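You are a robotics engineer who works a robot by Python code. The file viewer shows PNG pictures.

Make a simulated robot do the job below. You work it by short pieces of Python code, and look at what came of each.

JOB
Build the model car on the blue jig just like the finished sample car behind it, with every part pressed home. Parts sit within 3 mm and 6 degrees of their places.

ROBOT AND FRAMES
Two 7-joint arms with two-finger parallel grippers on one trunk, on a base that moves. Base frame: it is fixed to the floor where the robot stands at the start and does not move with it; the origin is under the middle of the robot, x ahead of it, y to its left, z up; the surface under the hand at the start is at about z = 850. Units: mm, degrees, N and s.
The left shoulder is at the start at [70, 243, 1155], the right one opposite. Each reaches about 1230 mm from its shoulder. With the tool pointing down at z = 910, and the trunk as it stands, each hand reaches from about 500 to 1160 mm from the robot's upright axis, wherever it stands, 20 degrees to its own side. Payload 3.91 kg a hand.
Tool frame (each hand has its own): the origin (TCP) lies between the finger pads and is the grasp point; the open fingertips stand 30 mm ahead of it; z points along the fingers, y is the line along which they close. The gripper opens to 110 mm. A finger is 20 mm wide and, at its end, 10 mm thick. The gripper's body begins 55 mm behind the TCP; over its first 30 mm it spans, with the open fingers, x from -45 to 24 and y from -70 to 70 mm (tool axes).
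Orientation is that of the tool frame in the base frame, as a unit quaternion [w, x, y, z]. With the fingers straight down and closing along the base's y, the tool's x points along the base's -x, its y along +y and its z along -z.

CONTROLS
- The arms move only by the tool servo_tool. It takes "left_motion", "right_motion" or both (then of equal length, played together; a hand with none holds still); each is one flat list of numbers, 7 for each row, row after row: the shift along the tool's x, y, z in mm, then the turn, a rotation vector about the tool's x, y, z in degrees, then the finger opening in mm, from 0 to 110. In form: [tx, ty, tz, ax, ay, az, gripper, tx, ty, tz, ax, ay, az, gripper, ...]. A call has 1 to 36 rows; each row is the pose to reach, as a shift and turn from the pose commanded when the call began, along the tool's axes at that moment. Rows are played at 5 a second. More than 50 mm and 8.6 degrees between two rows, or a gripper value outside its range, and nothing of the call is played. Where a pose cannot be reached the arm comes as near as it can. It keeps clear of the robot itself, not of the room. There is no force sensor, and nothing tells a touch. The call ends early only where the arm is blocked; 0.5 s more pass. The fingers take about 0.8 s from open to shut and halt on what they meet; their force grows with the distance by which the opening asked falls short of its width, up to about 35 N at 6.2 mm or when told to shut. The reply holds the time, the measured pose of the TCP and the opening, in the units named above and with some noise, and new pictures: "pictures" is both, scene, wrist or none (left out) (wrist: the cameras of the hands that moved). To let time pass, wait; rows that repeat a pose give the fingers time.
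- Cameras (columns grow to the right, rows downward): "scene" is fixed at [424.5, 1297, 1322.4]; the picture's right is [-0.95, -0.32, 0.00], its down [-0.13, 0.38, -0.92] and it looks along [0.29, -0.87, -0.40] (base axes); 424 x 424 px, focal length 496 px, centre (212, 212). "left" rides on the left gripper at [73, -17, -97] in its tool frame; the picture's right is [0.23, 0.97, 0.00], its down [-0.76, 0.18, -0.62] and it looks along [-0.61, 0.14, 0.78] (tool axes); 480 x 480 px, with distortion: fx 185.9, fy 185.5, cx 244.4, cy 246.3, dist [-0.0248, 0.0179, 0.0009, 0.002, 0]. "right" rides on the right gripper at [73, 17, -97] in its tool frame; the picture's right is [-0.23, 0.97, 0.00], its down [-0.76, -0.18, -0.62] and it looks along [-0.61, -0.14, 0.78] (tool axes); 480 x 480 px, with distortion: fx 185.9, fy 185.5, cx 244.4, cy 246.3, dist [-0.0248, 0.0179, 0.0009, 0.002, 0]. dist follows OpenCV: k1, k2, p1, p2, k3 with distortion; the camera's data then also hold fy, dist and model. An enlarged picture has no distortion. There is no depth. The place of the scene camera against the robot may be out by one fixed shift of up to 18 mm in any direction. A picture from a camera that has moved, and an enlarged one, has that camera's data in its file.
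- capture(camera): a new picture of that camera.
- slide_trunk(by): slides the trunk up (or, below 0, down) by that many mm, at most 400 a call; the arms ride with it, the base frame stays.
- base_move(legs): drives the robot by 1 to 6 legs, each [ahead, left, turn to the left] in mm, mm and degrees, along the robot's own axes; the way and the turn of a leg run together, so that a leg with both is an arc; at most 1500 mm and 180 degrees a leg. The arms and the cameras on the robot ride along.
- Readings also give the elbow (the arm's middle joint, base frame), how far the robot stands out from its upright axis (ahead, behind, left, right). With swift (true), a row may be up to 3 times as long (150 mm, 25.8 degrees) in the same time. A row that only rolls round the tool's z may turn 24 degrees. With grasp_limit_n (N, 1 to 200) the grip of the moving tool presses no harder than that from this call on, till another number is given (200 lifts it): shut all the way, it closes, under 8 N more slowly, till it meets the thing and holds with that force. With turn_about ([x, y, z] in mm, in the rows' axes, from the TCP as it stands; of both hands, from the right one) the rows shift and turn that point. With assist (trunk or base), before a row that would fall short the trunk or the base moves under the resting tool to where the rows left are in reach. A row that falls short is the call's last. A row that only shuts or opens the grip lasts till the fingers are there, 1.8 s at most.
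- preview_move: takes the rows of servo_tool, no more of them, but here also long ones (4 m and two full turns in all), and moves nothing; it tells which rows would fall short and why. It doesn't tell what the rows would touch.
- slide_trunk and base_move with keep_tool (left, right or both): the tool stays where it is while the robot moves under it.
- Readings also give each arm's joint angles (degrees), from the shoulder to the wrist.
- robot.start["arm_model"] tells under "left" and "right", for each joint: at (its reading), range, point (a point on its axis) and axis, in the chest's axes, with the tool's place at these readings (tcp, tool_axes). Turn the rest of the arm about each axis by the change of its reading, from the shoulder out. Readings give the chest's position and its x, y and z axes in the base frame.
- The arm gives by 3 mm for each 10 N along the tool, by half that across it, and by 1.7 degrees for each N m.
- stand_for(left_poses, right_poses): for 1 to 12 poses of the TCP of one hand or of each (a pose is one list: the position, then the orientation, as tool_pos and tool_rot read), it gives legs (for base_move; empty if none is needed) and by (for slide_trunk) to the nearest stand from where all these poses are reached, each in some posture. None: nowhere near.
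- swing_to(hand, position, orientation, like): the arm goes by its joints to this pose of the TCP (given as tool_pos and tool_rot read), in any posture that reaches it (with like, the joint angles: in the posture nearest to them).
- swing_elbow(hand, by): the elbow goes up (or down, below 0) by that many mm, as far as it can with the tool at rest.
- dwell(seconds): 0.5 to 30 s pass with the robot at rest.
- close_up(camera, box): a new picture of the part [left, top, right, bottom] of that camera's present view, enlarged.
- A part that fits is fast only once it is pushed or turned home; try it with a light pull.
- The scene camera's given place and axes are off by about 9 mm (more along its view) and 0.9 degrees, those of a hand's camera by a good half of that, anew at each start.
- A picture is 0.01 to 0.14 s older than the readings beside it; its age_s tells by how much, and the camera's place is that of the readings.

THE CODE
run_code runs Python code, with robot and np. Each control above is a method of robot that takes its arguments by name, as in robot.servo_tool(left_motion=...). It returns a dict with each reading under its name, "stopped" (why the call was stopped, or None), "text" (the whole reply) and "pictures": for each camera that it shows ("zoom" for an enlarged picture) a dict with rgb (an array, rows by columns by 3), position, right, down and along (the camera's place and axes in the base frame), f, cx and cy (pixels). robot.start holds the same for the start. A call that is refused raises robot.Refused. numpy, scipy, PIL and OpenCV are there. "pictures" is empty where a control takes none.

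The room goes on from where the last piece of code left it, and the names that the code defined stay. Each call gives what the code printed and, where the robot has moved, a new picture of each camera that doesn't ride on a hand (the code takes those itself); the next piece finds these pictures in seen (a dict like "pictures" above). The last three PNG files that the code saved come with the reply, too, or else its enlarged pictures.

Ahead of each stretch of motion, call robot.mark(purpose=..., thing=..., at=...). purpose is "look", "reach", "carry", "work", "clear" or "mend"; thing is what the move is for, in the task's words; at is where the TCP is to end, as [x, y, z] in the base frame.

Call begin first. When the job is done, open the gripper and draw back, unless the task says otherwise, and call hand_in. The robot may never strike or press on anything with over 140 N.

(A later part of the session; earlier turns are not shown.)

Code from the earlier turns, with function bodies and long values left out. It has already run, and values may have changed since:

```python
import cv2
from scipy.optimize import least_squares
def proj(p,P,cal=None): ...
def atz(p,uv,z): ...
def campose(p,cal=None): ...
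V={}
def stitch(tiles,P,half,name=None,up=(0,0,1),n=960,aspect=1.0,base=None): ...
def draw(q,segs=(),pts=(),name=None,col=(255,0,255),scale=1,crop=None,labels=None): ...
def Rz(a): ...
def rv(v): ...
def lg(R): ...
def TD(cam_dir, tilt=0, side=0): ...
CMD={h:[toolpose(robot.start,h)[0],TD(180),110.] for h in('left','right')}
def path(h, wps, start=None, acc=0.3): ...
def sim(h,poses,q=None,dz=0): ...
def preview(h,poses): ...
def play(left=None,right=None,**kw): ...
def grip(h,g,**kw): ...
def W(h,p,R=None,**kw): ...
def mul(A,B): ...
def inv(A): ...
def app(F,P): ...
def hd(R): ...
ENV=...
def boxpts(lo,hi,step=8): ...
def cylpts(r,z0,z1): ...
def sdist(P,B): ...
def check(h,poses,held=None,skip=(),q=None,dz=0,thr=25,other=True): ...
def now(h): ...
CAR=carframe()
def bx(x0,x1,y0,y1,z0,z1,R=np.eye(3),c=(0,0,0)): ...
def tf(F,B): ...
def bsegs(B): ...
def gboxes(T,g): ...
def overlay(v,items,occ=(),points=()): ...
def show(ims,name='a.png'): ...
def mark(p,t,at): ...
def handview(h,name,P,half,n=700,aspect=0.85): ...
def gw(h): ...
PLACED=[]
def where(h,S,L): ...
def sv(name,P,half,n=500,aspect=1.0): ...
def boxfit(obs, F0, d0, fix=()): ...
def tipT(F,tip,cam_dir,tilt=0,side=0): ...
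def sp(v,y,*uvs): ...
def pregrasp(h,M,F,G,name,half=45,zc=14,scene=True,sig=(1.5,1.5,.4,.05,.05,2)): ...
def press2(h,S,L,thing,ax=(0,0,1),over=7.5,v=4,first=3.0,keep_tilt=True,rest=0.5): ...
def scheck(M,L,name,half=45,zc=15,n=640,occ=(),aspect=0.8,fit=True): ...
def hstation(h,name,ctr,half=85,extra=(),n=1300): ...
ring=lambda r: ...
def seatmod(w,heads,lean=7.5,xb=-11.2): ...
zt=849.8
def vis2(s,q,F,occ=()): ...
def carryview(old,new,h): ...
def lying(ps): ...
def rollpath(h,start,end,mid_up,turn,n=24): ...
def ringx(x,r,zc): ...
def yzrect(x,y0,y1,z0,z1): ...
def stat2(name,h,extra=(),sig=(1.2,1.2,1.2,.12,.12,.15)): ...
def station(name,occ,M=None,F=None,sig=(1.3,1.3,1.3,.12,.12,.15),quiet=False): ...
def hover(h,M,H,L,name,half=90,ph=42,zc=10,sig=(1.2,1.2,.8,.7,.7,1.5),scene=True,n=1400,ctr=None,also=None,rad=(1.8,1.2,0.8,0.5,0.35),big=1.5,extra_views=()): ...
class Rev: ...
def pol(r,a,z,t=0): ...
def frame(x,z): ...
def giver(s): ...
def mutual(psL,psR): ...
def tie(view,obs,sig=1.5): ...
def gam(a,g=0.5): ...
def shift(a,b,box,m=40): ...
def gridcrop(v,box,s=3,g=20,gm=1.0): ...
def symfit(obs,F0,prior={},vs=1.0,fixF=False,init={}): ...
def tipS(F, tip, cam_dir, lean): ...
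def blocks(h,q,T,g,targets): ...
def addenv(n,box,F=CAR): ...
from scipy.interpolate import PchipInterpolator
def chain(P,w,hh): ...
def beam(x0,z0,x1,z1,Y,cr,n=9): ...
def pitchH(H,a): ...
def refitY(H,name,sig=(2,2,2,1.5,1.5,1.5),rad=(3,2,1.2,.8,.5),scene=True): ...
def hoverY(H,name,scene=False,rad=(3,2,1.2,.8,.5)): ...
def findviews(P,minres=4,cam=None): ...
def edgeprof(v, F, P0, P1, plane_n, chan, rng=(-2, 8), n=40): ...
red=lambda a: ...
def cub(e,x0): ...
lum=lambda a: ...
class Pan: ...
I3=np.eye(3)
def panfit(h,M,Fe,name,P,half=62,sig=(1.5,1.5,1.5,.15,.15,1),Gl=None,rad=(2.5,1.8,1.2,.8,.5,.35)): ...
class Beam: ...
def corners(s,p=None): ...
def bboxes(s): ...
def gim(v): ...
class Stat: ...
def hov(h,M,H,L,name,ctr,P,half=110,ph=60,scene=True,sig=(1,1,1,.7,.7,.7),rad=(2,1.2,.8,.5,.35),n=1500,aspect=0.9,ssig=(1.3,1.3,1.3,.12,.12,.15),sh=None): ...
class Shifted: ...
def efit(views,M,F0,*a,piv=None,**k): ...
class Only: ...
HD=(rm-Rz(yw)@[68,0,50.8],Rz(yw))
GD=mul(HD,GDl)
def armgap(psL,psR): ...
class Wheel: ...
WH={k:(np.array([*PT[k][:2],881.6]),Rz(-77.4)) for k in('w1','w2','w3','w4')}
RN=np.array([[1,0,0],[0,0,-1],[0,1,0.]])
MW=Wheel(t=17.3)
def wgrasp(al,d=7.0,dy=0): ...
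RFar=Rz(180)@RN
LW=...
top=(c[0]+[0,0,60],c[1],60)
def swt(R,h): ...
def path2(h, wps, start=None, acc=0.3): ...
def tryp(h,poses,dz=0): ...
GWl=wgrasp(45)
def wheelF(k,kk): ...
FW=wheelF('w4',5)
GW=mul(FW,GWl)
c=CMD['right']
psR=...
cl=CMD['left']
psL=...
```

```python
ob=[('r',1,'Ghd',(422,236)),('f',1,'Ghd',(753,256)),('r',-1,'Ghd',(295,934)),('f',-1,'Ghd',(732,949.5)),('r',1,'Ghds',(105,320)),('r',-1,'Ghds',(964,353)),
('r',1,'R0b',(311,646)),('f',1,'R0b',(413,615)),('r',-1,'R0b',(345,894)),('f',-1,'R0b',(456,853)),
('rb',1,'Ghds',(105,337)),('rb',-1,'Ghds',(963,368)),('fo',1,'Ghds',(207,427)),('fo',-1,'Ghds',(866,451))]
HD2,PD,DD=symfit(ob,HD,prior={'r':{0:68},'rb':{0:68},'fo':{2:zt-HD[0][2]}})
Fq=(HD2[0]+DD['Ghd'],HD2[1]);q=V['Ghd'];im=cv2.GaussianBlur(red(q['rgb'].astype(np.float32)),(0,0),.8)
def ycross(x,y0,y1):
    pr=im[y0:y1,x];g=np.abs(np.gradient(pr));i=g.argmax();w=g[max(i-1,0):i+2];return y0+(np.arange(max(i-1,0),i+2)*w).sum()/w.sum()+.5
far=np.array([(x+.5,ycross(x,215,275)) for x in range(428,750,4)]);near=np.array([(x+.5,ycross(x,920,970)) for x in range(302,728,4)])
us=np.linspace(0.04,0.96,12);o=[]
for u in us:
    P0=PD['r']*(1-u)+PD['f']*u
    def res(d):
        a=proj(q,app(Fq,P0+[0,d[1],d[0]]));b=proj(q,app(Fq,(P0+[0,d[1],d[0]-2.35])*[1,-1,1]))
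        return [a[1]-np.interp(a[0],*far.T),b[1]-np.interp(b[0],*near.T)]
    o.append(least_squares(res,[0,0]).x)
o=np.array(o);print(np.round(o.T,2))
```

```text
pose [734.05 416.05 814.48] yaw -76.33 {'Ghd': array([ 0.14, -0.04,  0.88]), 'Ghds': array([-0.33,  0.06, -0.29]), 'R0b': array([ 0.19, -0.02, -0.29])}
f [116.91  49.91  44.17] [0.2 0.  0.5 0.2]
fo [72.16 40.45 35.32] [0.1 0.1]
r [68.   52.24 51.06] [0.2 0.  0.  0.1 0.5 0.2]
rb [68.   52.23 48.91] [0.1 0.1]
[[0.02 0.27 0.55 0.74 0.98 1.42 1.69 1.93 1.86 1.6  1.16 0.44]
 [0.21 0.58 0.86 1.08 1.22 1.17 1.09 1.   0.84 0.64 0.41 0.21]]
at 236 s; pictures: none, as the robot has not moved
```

```python
pf=PchipInterpolator(np.r_[0,us,1],np.vstack([[0,0],o,[0,0]]))
MHD=Pan((68,52.2,51.06),(116.9,49.9,44.2),(2.2,2.2),0,0,t=2.3,prof=lambda u:(pf(u)[:,0],pf(u)[:,1]),fins=[bx(72,113,g*39.6-1.8,g*39.6+1.8,35.3,46) for g in(1,-1)])
PHD=[92.4,0,50];GDl=tipS((np.zeros(3),I3),[91.85,0,45.25],-90,-10)
Tl=now('left');HD3=efit(['Ghd'],MHD,Fq,gboxes(Tl,gw('left')),sig=(1,1,1,.1,.1,1),axes=HD2[1],piv=PHD)
efit(['Ghds'],MHD,HD2,gboxes(Tl,gw('left')),sig=(.1,1,1,.1,.1,.1),axes=HD2[1],piv=PHD)
Tr=now('right');ocW=[B for j in('w1','w2','w3') for B in MW.at(WH[j])]
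FW2=efit(['Gw4'],MW,FW,gboxes(Tr,gw('right'))+ocW,sig=(2,2,2,.1,.1,2),axes=FW[1],rad=(3,2,1.2,.8,.5,.35))
GD2=mul(HD3,GDl);GW2=mul(FW2,GWl);cl=CMD['left'];cr=CMD['right']
print((Tl[0]-GD2[0])@GD2[1],(Tr[0]-GW2[0])@GW2[1])
pl_=cl[0]+GD2[0]-Tl[0];pr_=cr[0]+GW2[0]-Tr[0]
psL=path('left',[dict(p=pl_-12*GD2[1][:,2],R=GD2[1]@Tl[1].T@cl[1],g=57,v=16,r=5),dict(p=pl_,v=7)])
psR=path('right',[dict(p=pr_-12*GW2[1][:,2],R=GW2[1]@Tr[1].T@cr[1],g=57,v=16,r=5),dict(p=pr_,v=7)])
mark('reach','hood (left hand); first wheel (right hand)',GD2[0])
play(left=psL,right=psR)
HD4,Tl,a=panfit('left',MHD,HD3,'Ghd2',PHD,half=70,Gl=GDl)
FW3,Tr,b=panfit('right',MW,FW2,'Gw4b',[0,0,-5],half=50,Gl=GWl)
show([a,gam(b,.7)])
```

```text
efit d [-0.03 -0.01 -0.07  0.04 -0.01 -0.08] sd [0.08 0.1  0.22 0.09 0.1  0.13] n [260] med [0.06]
efit d [-0.   -0.11 -0.21 -0.   -0.14  0.  ] sd [0.1  0.25 0.1  0.09 0.09 0.1 ] n [222] med [0.18]
efit d [ 1.09 -0.24 -0.27  0.   -0.    0.12] sd [0.1  0.16 0.45 0.1  0.1  0.69] n [353] med [0.12]
[ -0.31   1.45 -25.33] [  0.24  -0.94 -25.95]
left t 237.3 pos [756.6 321.  890.4] d [-1.89 -1.24  1.71] drot [-0.31  0.21 -0.1 ] grip 57.4 q [74.8, 53.1, -77.9, 105.3, 76.7, -100.9, 64.3] elb [413.1, 653.4, 1070.1]
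right t 237.3 pos [570.8 -79.5 902.8] d [-2.34 -2.68  1.25] drot [-0.04 -0.3   0.06] grip 57.8 q [65.5, 48.4, -73.6, 118.6, -64.3, 77.0, -68.7] elb [426.8, -624.4, 1007.6]
efit d [ 0.02 -0.45 -0.92  0.11 -0.01 -0.08] sd [0.12 0.21 0.24 0.1  0.14 0.08] n [260] med [0.01]
left tool - grasp (tool axes) [ 0.31  0.01 -0.14] rot [-0.05  0.44 -0.07]
efit d [-1.24 -0.95  0.58  0.    0.   -0.06] sd [0.1  0.12 0.44 0.15 0.15 0.59] n [347] med [0.15]
right tool - grasp (tool axes) [0.77 0.05 0.07] rot [-0.01  0.04 -0.  ]
at 237 s; pictures: scene, a.png
```

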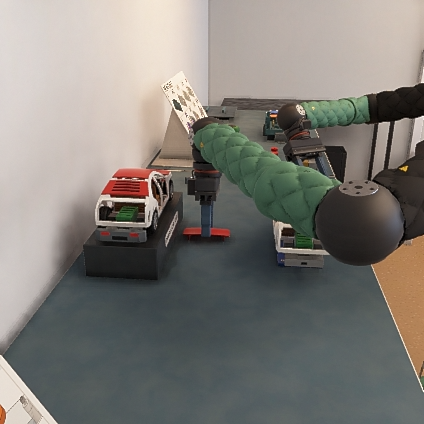

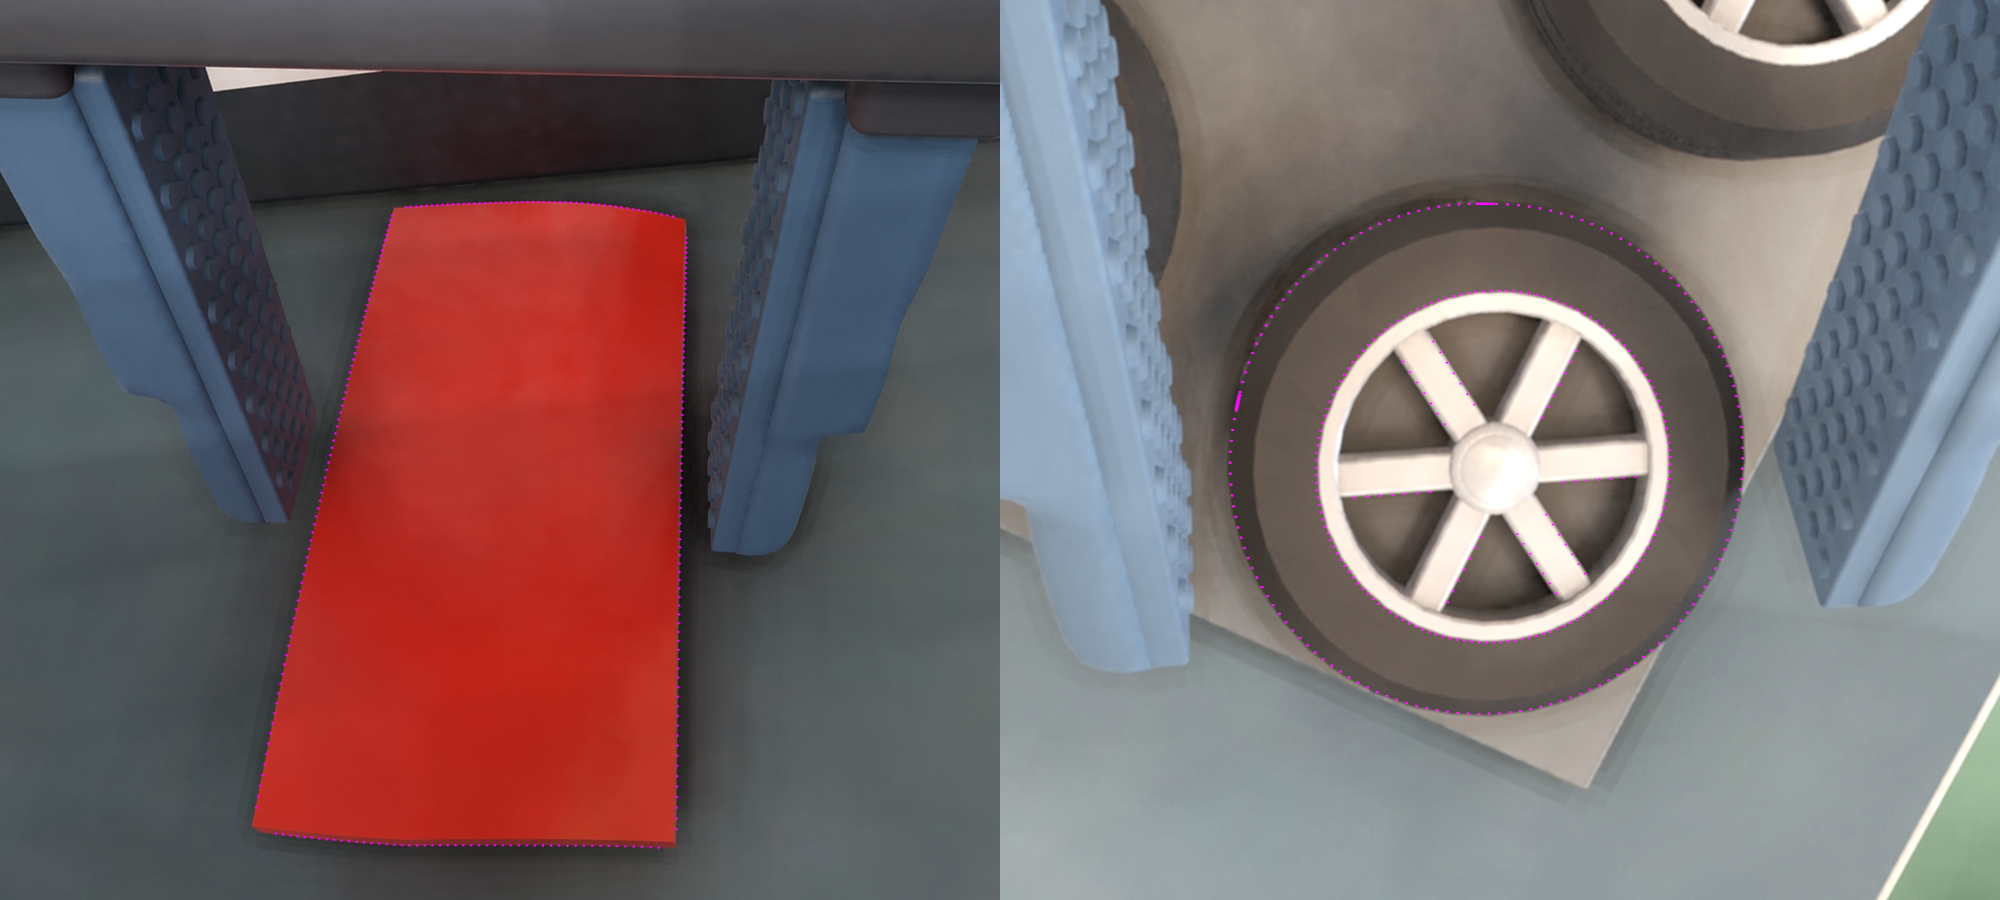

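```python
grip('left',0,grasp_limit_n=25)
HD5,Tl,a=panfit('left',MHD,HD4,'Ihd',PHD,half=70,Gl=GDl,sig=(1.5,1.5,1.5,.3,1,1))
HO=mul(inv(Tl),HD5);show([a])
LHD=(np.array([0.4,0,0]),I3);To=mul(mul(CAR,LHD),inv(HO));c=CMD['left'];ENV.pop('hood',None)
heldO=boxpts([68,-52,35.3],[117,52,55],8)@HO[1].T+HO[0]
psL=path('left',[dict(p=c[0]+[-2,0,12],v=6,r=4),dict(p=c[0]+[-25,-15,125],v=30,r=55),W('left',To[0]+[10,0,50],To[1],r=25,v=34),W('left',To[0]+[0,0,16],To[1],v=12)])
check('left',psL,held=heldO,thr=7);print(preview('left',psL),armgap(psL,[tuple(CMD['right'])])[-5:])
```

```text
left t 238.6 pos [756.4 320.2 889.1] d [-2.09 -2.04  0.41] drot [-0.05  0.01 -0.12] grip 48.8 q [74.8, 53.2, -77.9, 105.5, 76.4, -100.8, 64.4] elb [414.3, 654.0, 1072.3]
efit d [-0.47 -0.2   0.2  -0.08 -0.29  0.01] sd [0.26 0.23 0.47 0.12 0.31 0.07] n [221] med [0.01]
left tool - grasp (tool axes) [ 0.47 -0.18  0.45] rot [-0.17  0.09 -0.17]
left 16 rows; ik err 0.2 q end [  79.   55.  -74.  130.   89. -109.   87.] {'held-table': (5.8, 0), 'held-cage14': (4.0, 15), 'held-cage15': (3.8, 15), 'held-cage16': (4.3, 15), 'held-cage17': (4.8, 15), 'held-cage18': (6.4, 15), 'held-cage58': (4.0, 15), 'held-cage59': (3.8, 15), 'held-cage60': (4.3, 15), 'held-cage61': (4.8, 15), 'held-cage62': (6.4, 15)}
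every row is in reach [218, 214, 212, 211, 210]
at 239 s; pictures: scene, a.png
```

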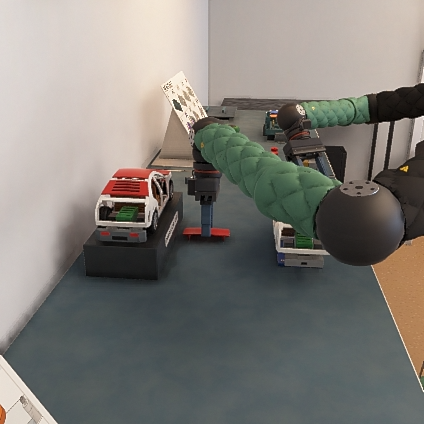

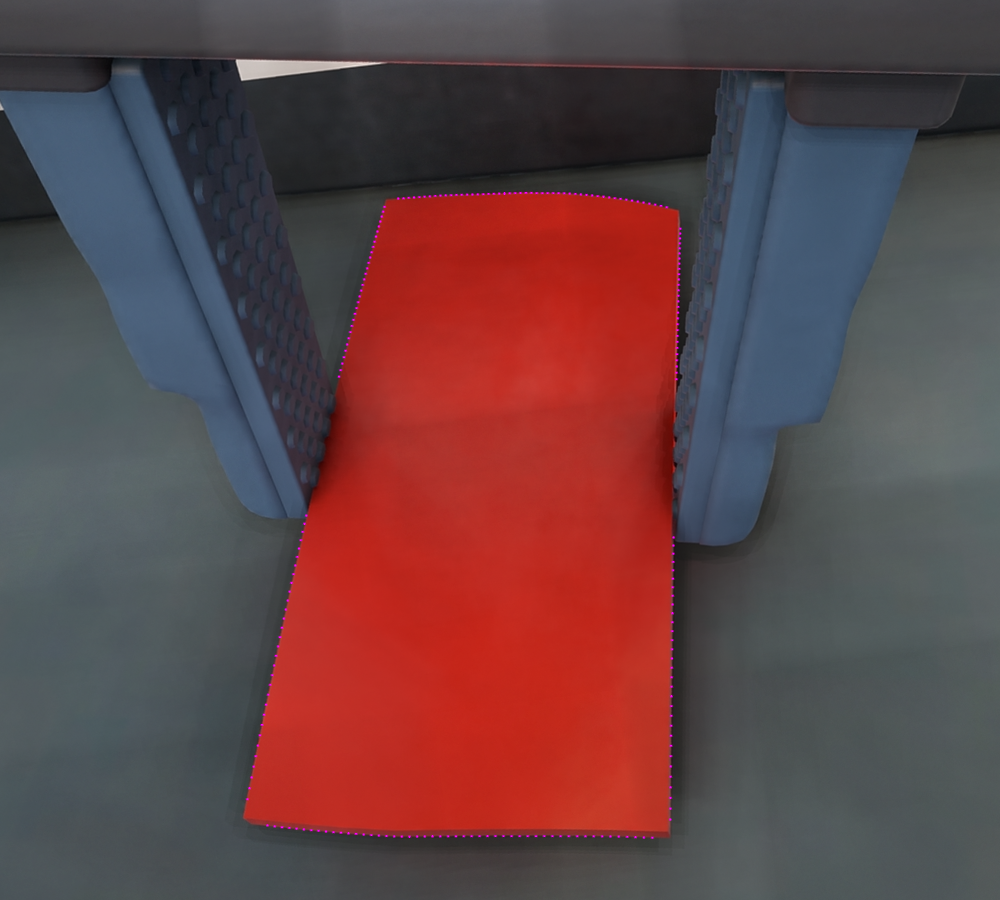

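```python
psL=path('left',[dict(p=c[0]+[-2,0,12],v=6,r=4),dict(p=c[0]+[-25,-15,125],v=30,r=55),W('left',To[0]+[6,0,50],To[1],r=25,v=34),W('left',To[0]+[0,0,18],To[1],v=14,r=3),W('left',To[0]+[0,0,7],To[1],v=7)])
mark('carry','hood',To[0])
play(left=psL)
S=hov('left',MHD,HO,LHD,'Hhd',[50,0,30],PHD,half=125,ph=68,scene=False)
```

```text
left t 242.5 pos [566.3 230.3 983.1] d [-0.89 -2.23  1.4 ] drot [ 0.19  0.34 -0.2 ] grip 48.8 q [90.8, 55.9, -87.4, 131.3, 92.0, -102.4, 88.1] elb [404.5, 670.0, 1153.0]
efit d [ 1.01 -0.79  0.59  0.02  0.09 -0.02] sd [0.07 0.1  0.14 0.11 0.07 0.1 ] n [923] med [0.19]
efit d [ 0.02  0.03  0.08 -0.12  0.04  0.07] sd [0.09 0.11 0.24 0.19 0.42 0.12] n [221] med [0.01]
PART err [0.36 0.85 6.33] rot [-0.42  0.21 -0.16] | off [-0.9  -1.21  0.14] tool in part [97.12 -0.55 74.24]
at 242 s; pictures: scene, a.png
```

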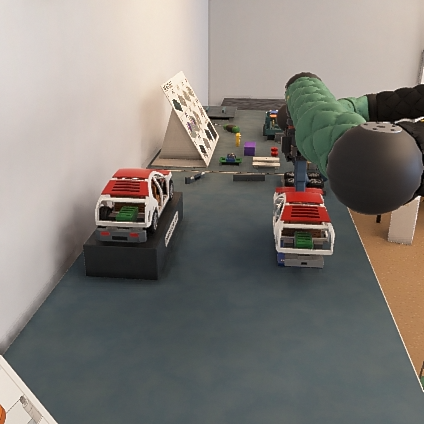

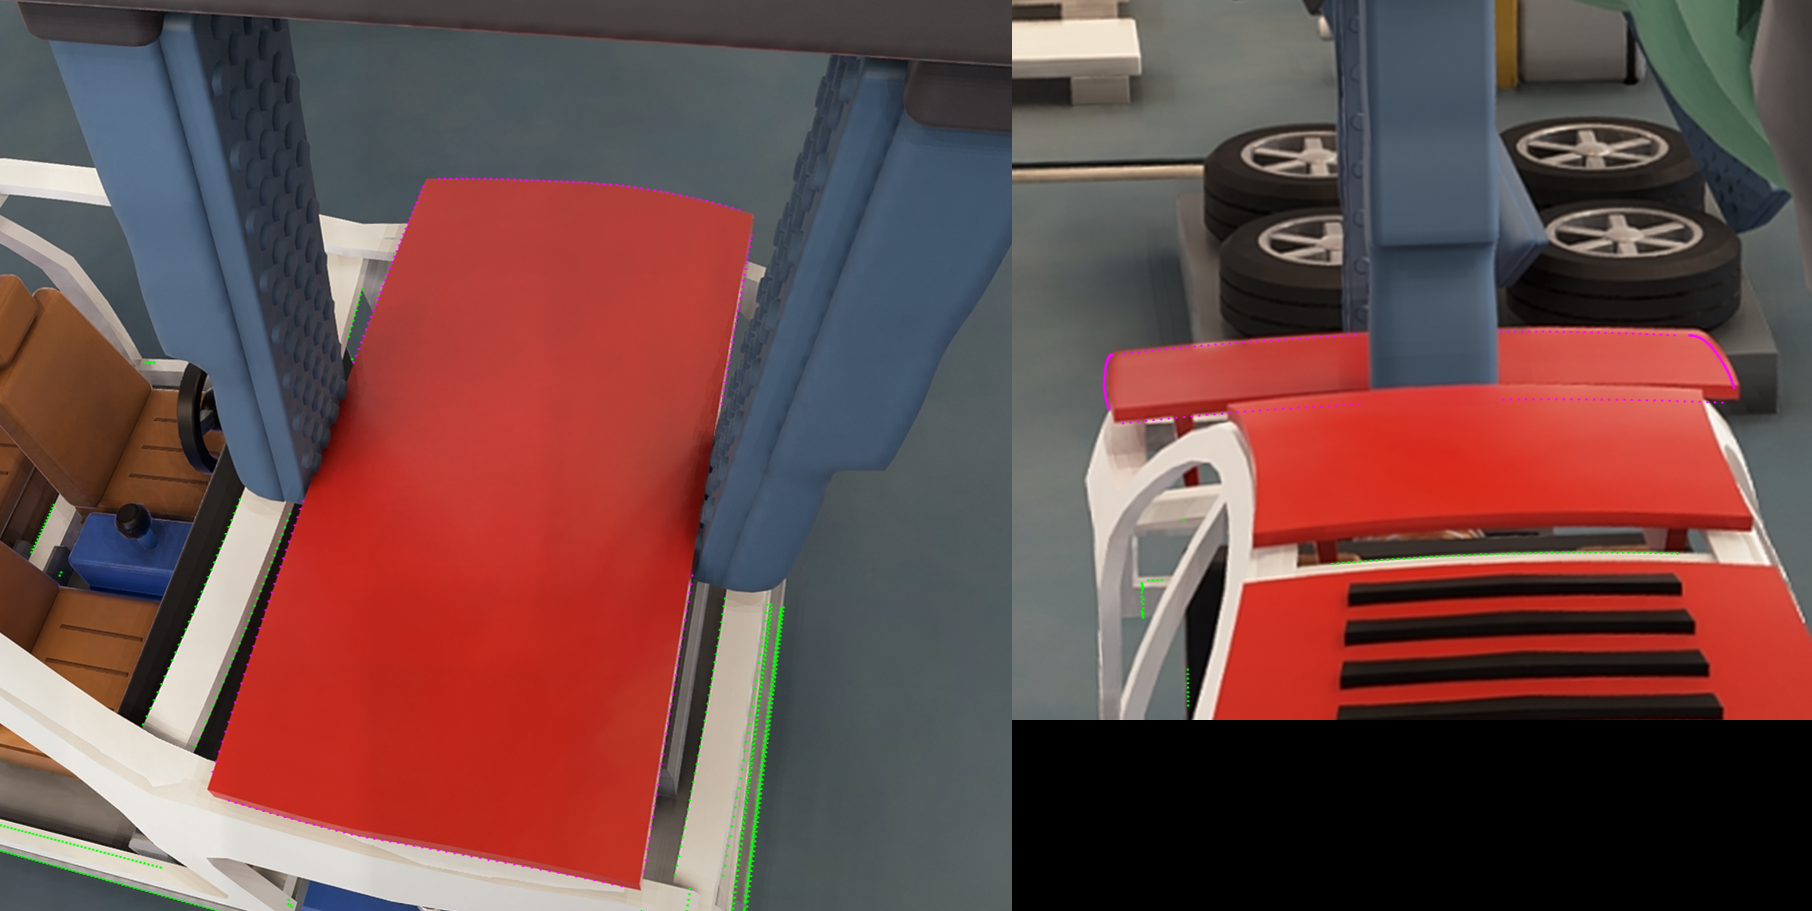

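```python
Lt=(LHD[0]+[0,0.3,0],I3)
e=press2('left',S,Lt,'hood',over=7.0,v=4,first=2.5,keep_tilt=False,rest=0.7)
S0=S
S=hov('left',MHD,S['H'],LHD,'Hhd2',[50,0,30],PHD,half=125,ph=68,scene=False,sig=(1.5,1,2,.7,1.5,.7))
```

```text
left t 244.0 pos [563.3 231.4 976.6] d [-3.1  -1.42  1.92] drot [-0.1   0.27 -0.16] grip 48.8 q [90.1, 56.3, -87.4, 131.7, 90.8, -101.8, 88.1] elb [400.0, 671.3, 1150.2]
  part by camera pose [-1.34 -1.08  0.16] by reading [-0.   -2.28  0.73] give [-1.6  -1.24  1.19]
efit d [-0.63 -0.93  0.99 -0.03 -0.01 -0.04] sd [0.07 0.11 0.12 0.11 0.06 0.1 ] n [957] med [0.16]
efit d [-0.01 -0.02  0.03 -0.01 -0.01  0.  ] sd [0.1  0.12 0.24 0.2  0.51 0.12] n [221] med [0.01]
PART err [-0.88  0.02 -0.51] rot [ 0.03 -0.19 -0.05] | off [-1.39 -0.34  0.31] tool in part [97.14 -0.54 74.2 ]
at 244 s; pictures: scene, a.png
```

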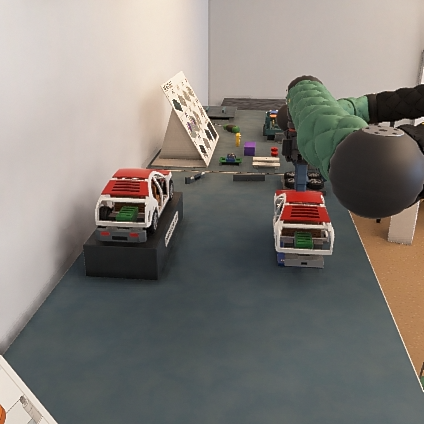

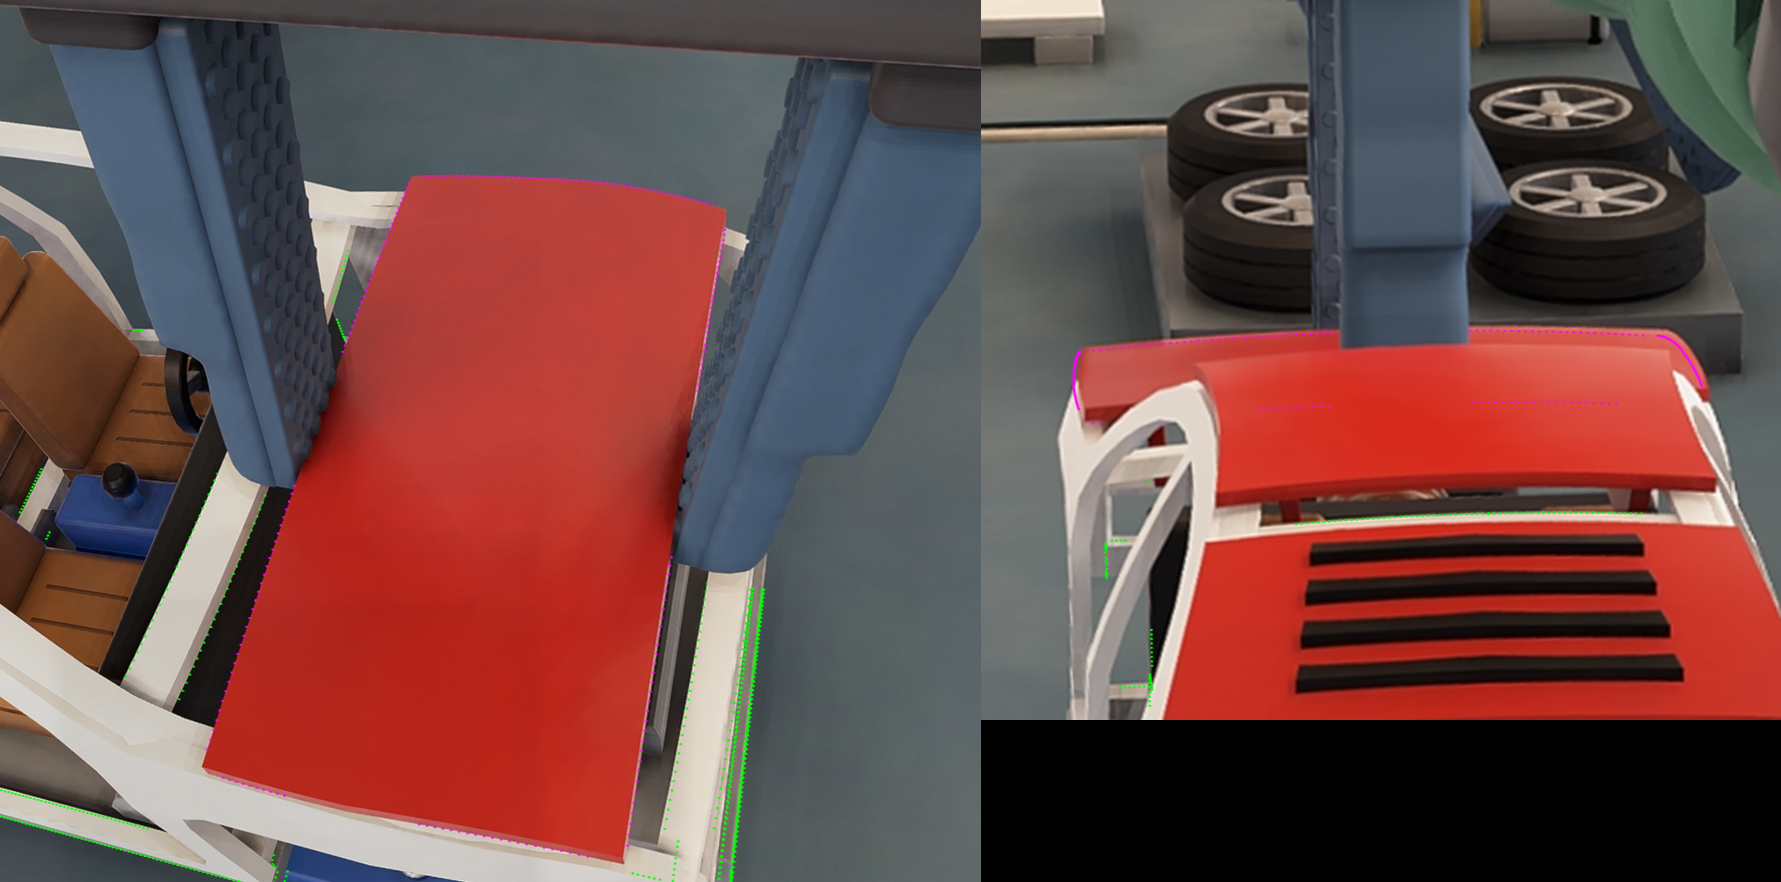

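```python
LHD=(S['Lp'][0]*0+[-0.4,0,-0.3],I3);PLACED.append((MHD,LHD))
for i,B in enumerate(MHD.at(mul(CAR,LHD))[:3]):ENV['hdP%d'%i]=B
cl=CMD['left'];cr=CMD['right']
mark('clear','hood (left hand); the right hand grips the first wheel',cl[0]+[0,0,40])
play(left=[(cl[0],cl[1],55)],right=[(cr[0]-0.7*cr[1][:,0],cr[1],0)],grasp_limit_n=200)
S1=hov('left',MHD,S['H'],LHD,'Hhd3',[50,0,30],PHD,half=125,ph=68,scene=False,sig=(1.5,1,2,.7,1.5,.7))
FW4,Tr,b=panfit('right',MW,FW3,'Iw4',[0,0,-5],half=50,Gl=GWl,sig=(1.5,1.5,1.5,1,1,1))
HW=mul(inv(Tr),FW4);show([gam(b,.7)],'b.png')
cl=CMD['left']
for wp in([330,740,1080],[380,800,1060],[300,700,1100]):
    psL=path2('left',[dict(p=cl[0]-14*cl[1][:,2],v=10,r=4),dict(p=cl[0]+[-10,10,85],r=45),dict(p=[480,480,1100],r=90,R=TD(170,10)),dict(p=wp,R=TD(150,15),g=60)])
    q=check('left',psL,thr=4,other=False);print(blocks('left',q,psL[-1][:2],60,[app(CAR,p) for p in([-150,-60,0],[-94,-75,5],[89,-75,5],[0,0,85],[0,-150,150])]))
```

```text
left t 245.1 pos [564.9 232.2 975.9] d [-1.5  -0.62  1.22] drot [ 0.02  0.17 -0.17] grip 54.9 q [90.1, 56.3, -87.4, 131.9, 90.8, -101.8, 88.3] elb [400.0, 671.3, 1150.2]
right t 245.1 pos [572.6 -80.9 902.7] d [-0.87 -3.72  1.65] drot [-0.11  0.18  0.01] grip 49.0 q [66.8, 48.5, -74.2, 118.3, -63.2, 77.0, -68.6] elb [429.0, -624.2, 1007.4]
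efit d [-0.1   0.66  0.71 -0.03  0.08 -0.04] sd [0.07 0.11 0.13 0.11 0.06 0.1 ] n [981] med [0.17]
efit d [ 0.14  0.66  0.54 -0.06 -0.18  0.08] sd [0.8  0.42 1.5  0.68 1.22 0.44] n [43] med [0.0]
PART err [ 0.07  0.04 -0.02] rot [ 0.01 -0.37  0.12] | off [-2.02 -0.49 -0.04] tool in part [97.06 -1.23 73.65]
efit d [-0.05 -0.43 -1.01 -0.11  0.09 -0.06] sd [0.11 0.12 0.46 0.7  0.73 0.61] n [325] med [0.15]
right tool - grasp (tool axes) [-0.38  0.19 -0.42] rot [0.22 0.06 0.16]
left 19 rows; ik err 0.2 q end [ 99. 122. -81. 121. 102. -94. -30.] {'fing-hdP2': (3.4, 0)}
[(197, 75), (185, 75), (178, 86), (198, 118), (114, 49)]
left 19 rows; ik err 0.2 q end [ 97. 117. -83. 111. 100. -91. -35.] {'fing-hdP2': (3.7, 0)}
[(132, 28), (121, 18), (115, 38), (134, 70), (58, 19)]
left 18 rows; ik err 0.2 q end [101. 125. -78. 126. 105. -97. -27.] {'fing-hdP2': (3.6, 0)}
[(241, 110), (229, 104), (220, 124), (239, 153), (151, 71)]
at 245 s; pictures: scene, a.png, b.png
```

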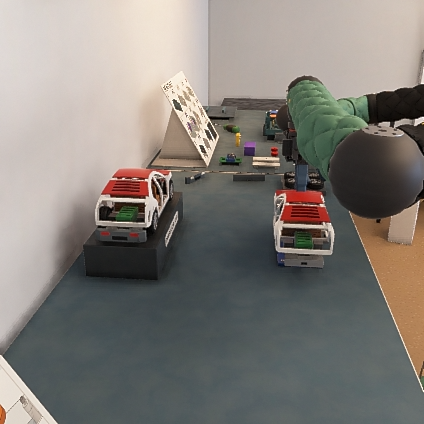

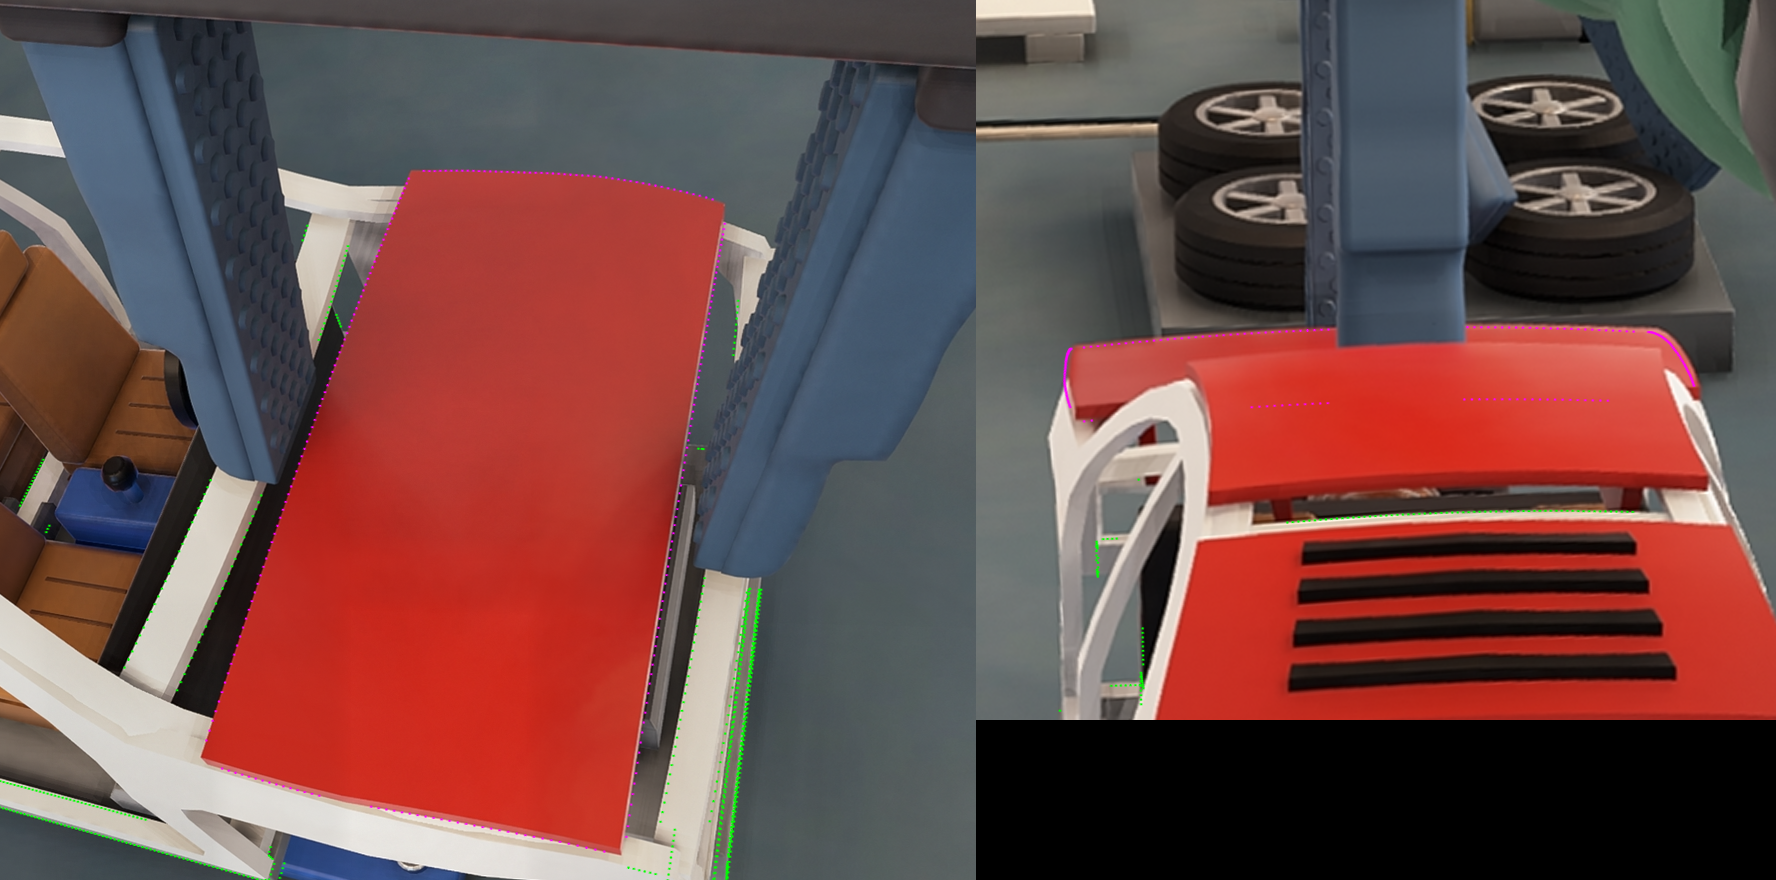

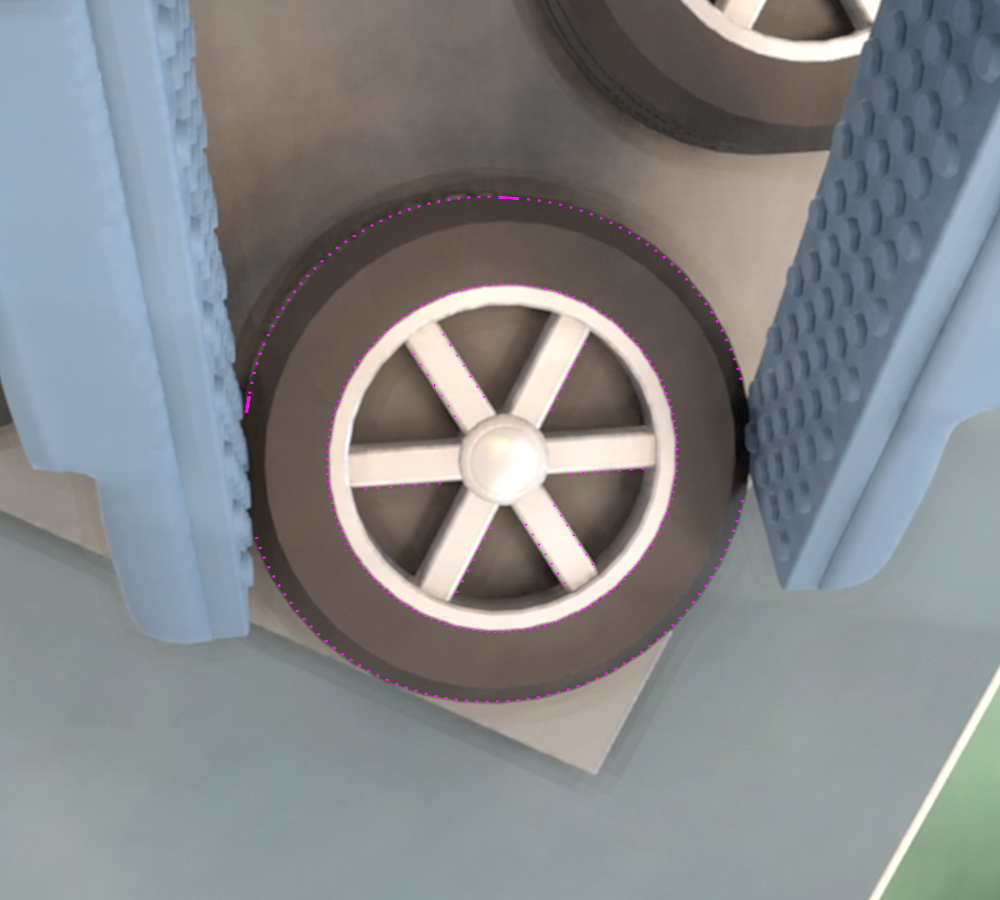

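```python
cl=CMD['left'];cr=CMD['right']
psL=path2('left',[dict(p=cl[0]-14*cl[1][:,2],v=10,r=4),dict(p=cl[0]+[-10,10,85],r=45),dict(p=[470,450,1085],r=90,R=TD(160,12)),dict(p=[335,640,1040],R=TD(120,26),g=60)])
q=check('left',psL,thr=12,other=False);print(blocks('left',q,psL[-1][:2],60,[app(CAR,p) for p in([-150,-60,0],[-94,-75,5],[89,-75,5],[0,0,85])]));print(preview('left',psL))
psR=[tuple(cr)]*(len(psL)-7)+path('right',[dict(p=cr[0]+[0,0,26],v=6)])
mark('carry','first wheel (right hand); the left hand draws back',mul(mul(CAR,LW['NR']),inv(HW))[0])
play(left=psL,right=psR)
F,Tr,b=panfit('right',MW,mul(now('right'),HW),'Iw4b',[0,0,-5],half=50,Gl=GWl,sig=(1.5,1.5,1.5,3,3,1))
sv('t0',F[0]-[0,0,15],55,n=900,aspect=0.8)
show([gam(b,.7),gam(overlay('t0',[(MW,F)]),.6)])
```

```text
left 17 rows; ik err 0.2 q end [ 99. 124. -87. 128. 114. -86. -55.] {'fing-cage108': (10.2, 0), 'fing-cage109': (9.8, 0), 'fing-cage110': (9.8, 0), 'fing-cage111': (11.2, 0), 'fing-cage120': (11.4, 0), 'fing-cage121': (11.1, 0), 'fing-cage122': (11.1, 0), 'fing-hdP0': (4.3, 0), 'fing-hdP2': (3.4, 0)}
[(182, 67), (169, 60), (166, 78), (191, 116)]
every row is in reach
left t 249.1 pos [ 334.3  639.7 1040.7] d [-0.7 -0.3  0.7] drot [-0.2   0.23 -0.04] grip 59.5 q [100.9, 124.4, -87.1, 128.7, 113.8, -87.8, -53.5] elb [-199.1, 709.9, 1102.2]
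right t 249.1 pos [571.6 -78.9 928.1] d [-1.87 -1.72  1.05] drot [-0.09  0.12  0.15] grip 49.0 q [67.9, 48.4, -73.2, 118.4, -61.6, 78.1, -67.6] elb [430.8, -623.4, 1014.8]
efit d [ 0.07 -0.08 -0.58 -0.93 -0.2  -0.09] sd [0.11 0.12 0.41 0.89 1.03 0.59] n [331] med [0.12]
right tool - grasp (tool axes) [ 0.39  0.2  -0.8 ] rot [ 0.15 -0.87 -0.05]
at 249 s; pictures: scene, a.png
```

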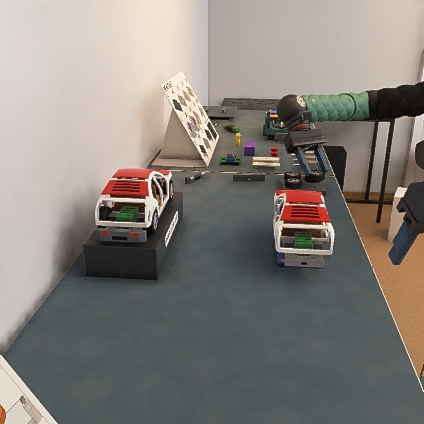

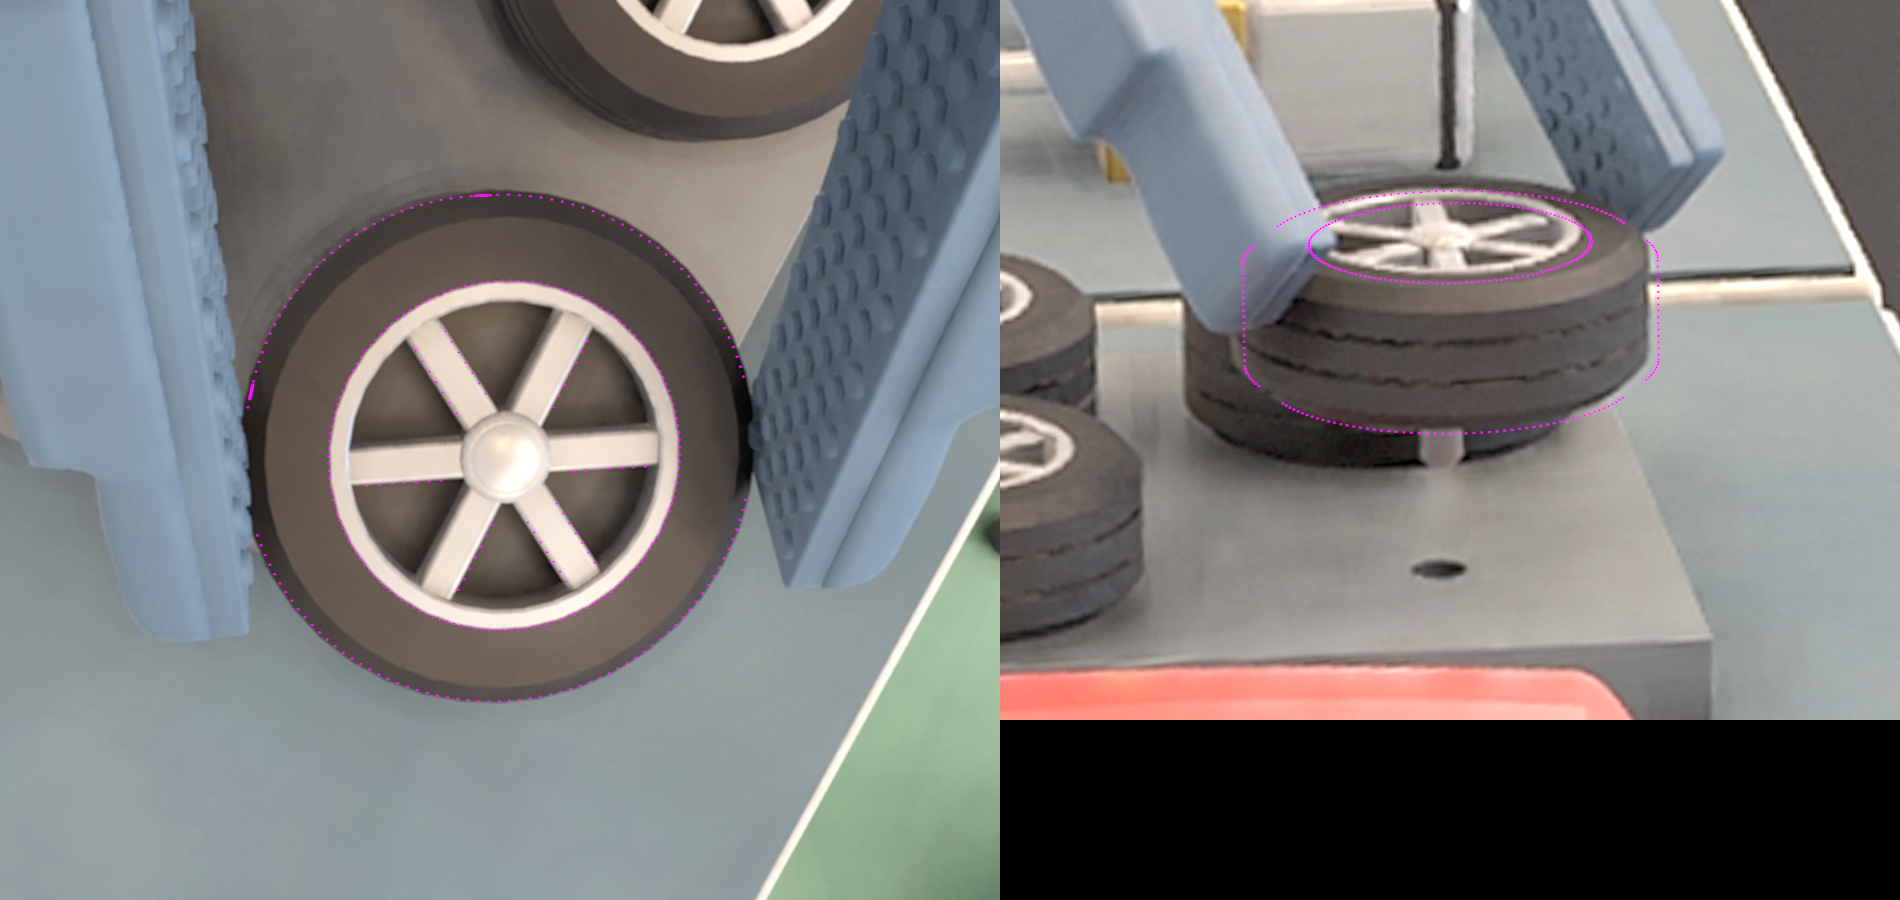

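```python
oc=gboxes(Tr,gw('right'));oc2=[(c+np.array([1.2,0,1.2]),R,h+.5) for c,R,h in oc]
F2=efit(['t0'],Wheel(t=18.4),(F[0]+[1.2,0,1.2],F[1]),oc2,sig=(2,.1,2,.5,.5,.1),rad=(1.2,.8,.5))
q=V['t0']
for nm,uv,r in(('bottom',(440,432),22.6),('peg tip',(441,469),1.5),('peg cyl',(441,464),2.7)):
    c_=campose(q)[0];d=c_-F2[0];d[2]=0;d/=np.linalg.norm(d)
    zs=np.arange(-40,0,.05);u=proj(q,F2[0]+d*r+zs[:,None]*F2[1][:,2]);print(nm,zs[np.abs(u[:,1]-uv[1]).argmin()])
print('tray hole z',[ (z,np.round(atz(q,(439,569),z),1)) for z in(862,863,864)],WH['w4'][0])
# axle holes from earlier views
for v,uv in(('Hba',None),('Hba2',None),('Rda',None)):pass
ims=[]
for v,X_ in(('Hba',-94),('Hba2',-94),('Rda',89.2),('Hen',89.2)):
    P=app(CAR,[X_,-38.4,5.2]);qq=stitch(V[v]['tiles'],P,12,n=450,aspect=1.0)
    ring=[app(CAR,np.c_[X_+r*np.cos(np.linspace(0,6.283,40)),np.full(40,-38.4),5.2+r*np.sin(np.linspace(0,6.283,40))]) for r in(3.9,)]
    ims.append(draw(dict(qq,rgb=gam(qq['rgb'],.7)),ring+bsegs(tf(CAR,bx(X_-8.8,X_+8.8,-38.4,-20.8,-3,14))),[P]))
show(ims)
```

```text
efit d [-0.02 -0.    0.32 -0.63 -0.4   0.  ] sd [0.15 0.1  0.08 0.22 0.34 0.1 ] n [245] med [0.12]
bottom -18.450000000001225
peg tip -30.100000000000563
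peg cyl -29.050000000000622
tray hole z [(862, array([561.7, -74.5, 862. ])), (863, array([561.4, -71.6, 863. ])), (864, array([561.1, -68.7, 864. ]))] [561.27 -68.87 881.9 ]
at 249 s; pictures: a.png
```

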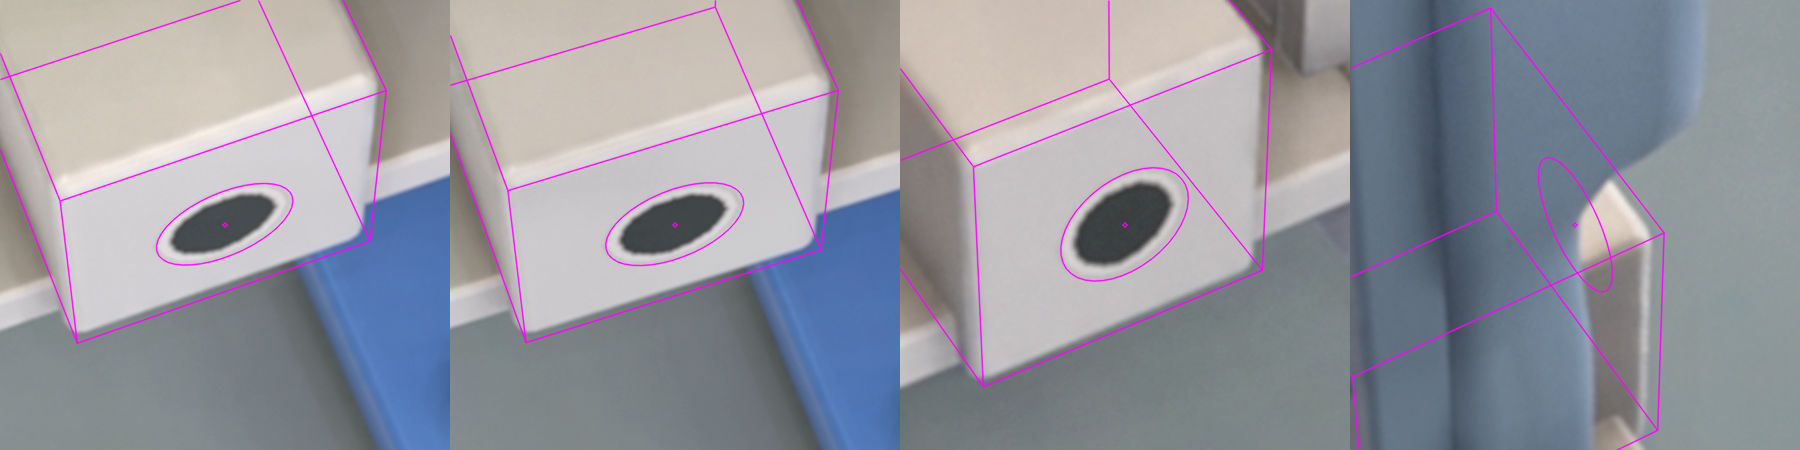

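```python
MW=Wheel(t=18.1)
LW={'NF':(np.array([89.15,-56.2,5.15]),RN),'NR':(np.array([-94.05,-56.2,5.15]),RN),'FF':(np.array([89.15,56.2,5.15]),RFar),'FR':(np.array([-94.05,56.2,5.15]),RFar)}
HW=mul(inv(Tr),(F[0],rv(0.5*lg(F2[1]@F[1].T))@F[1]));print('hold rot vs nominal',lg(HW[1]@inv(GWl)[1].T))
HW=(HW[0],inv(GWl)[1])
heldW0=np.vstack([cylpts(25.3,-18,0),cylpts(2.7,-30,-18)])
def wtool(n,off,H):
    L=LW[n];return mul(mul(CAR,(L[0]+off*L[1][:,2],L[1])),inv(H))
for k in('w1','w2','w3'):ENV[k]=tf(WH[k],bx(-24,24,-24,24,-18,1))
n_='NR';Tw=wtool(n_,15,HW);Tw1=wtool(n_,50,HW);c=CMD['right']
psR=path2('right',[dict(p=c[0]+[-10,20,55],v=30,r=35),dict(p=[455,170,1000],R=rv(0.5*(swt(c[1],'right')[0]+swt(Tw[1],'right')[0]))@TD(170),r=90),W('right',Tw1[0]+[0,-15,18],Tw1[1],r=22),W('right',wtool(n_,28,HW)[0],Tw[1],v=16,r=4),W('right',Tw[0],Tw[1],v=8)])
check('right',psR,held=heldW0@HW[1].T+HW[0],thr=9);print(preview('right',psR),armgap([tuple(CMD['left'])],psR)[-4:])
print([round(min(float(sdist((heldW0@HW[1].T+HW[0])@R.T+p,B).min()) for k,B in ENV.items() if k not in('table','tray'))) for p,R,g in psR])
```

```text
hold rot vs nominal [-0.1   0.51  0.1 ]
right 22 rows; ik err 0.3 q end [  98.  -20. -104.  109. -128.   93.  -60.] {'held-chassis': (2.2, 21), 'held-chplate': (7.8, 21), 'held-cage85': (2.1, 21), 'held-cage86': (3.7, 21), 'held-cage87': (-1.8, 21)}
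every row is in reach [139, 153, 160, 166]
[17, 36, 56, 67, 80, 101, 107, 81, 58, 43, 34, 27, 25, 31, 22, 27, 21, 18, 13, 10, 3, -4]
at 249 s; pictures: scene
```

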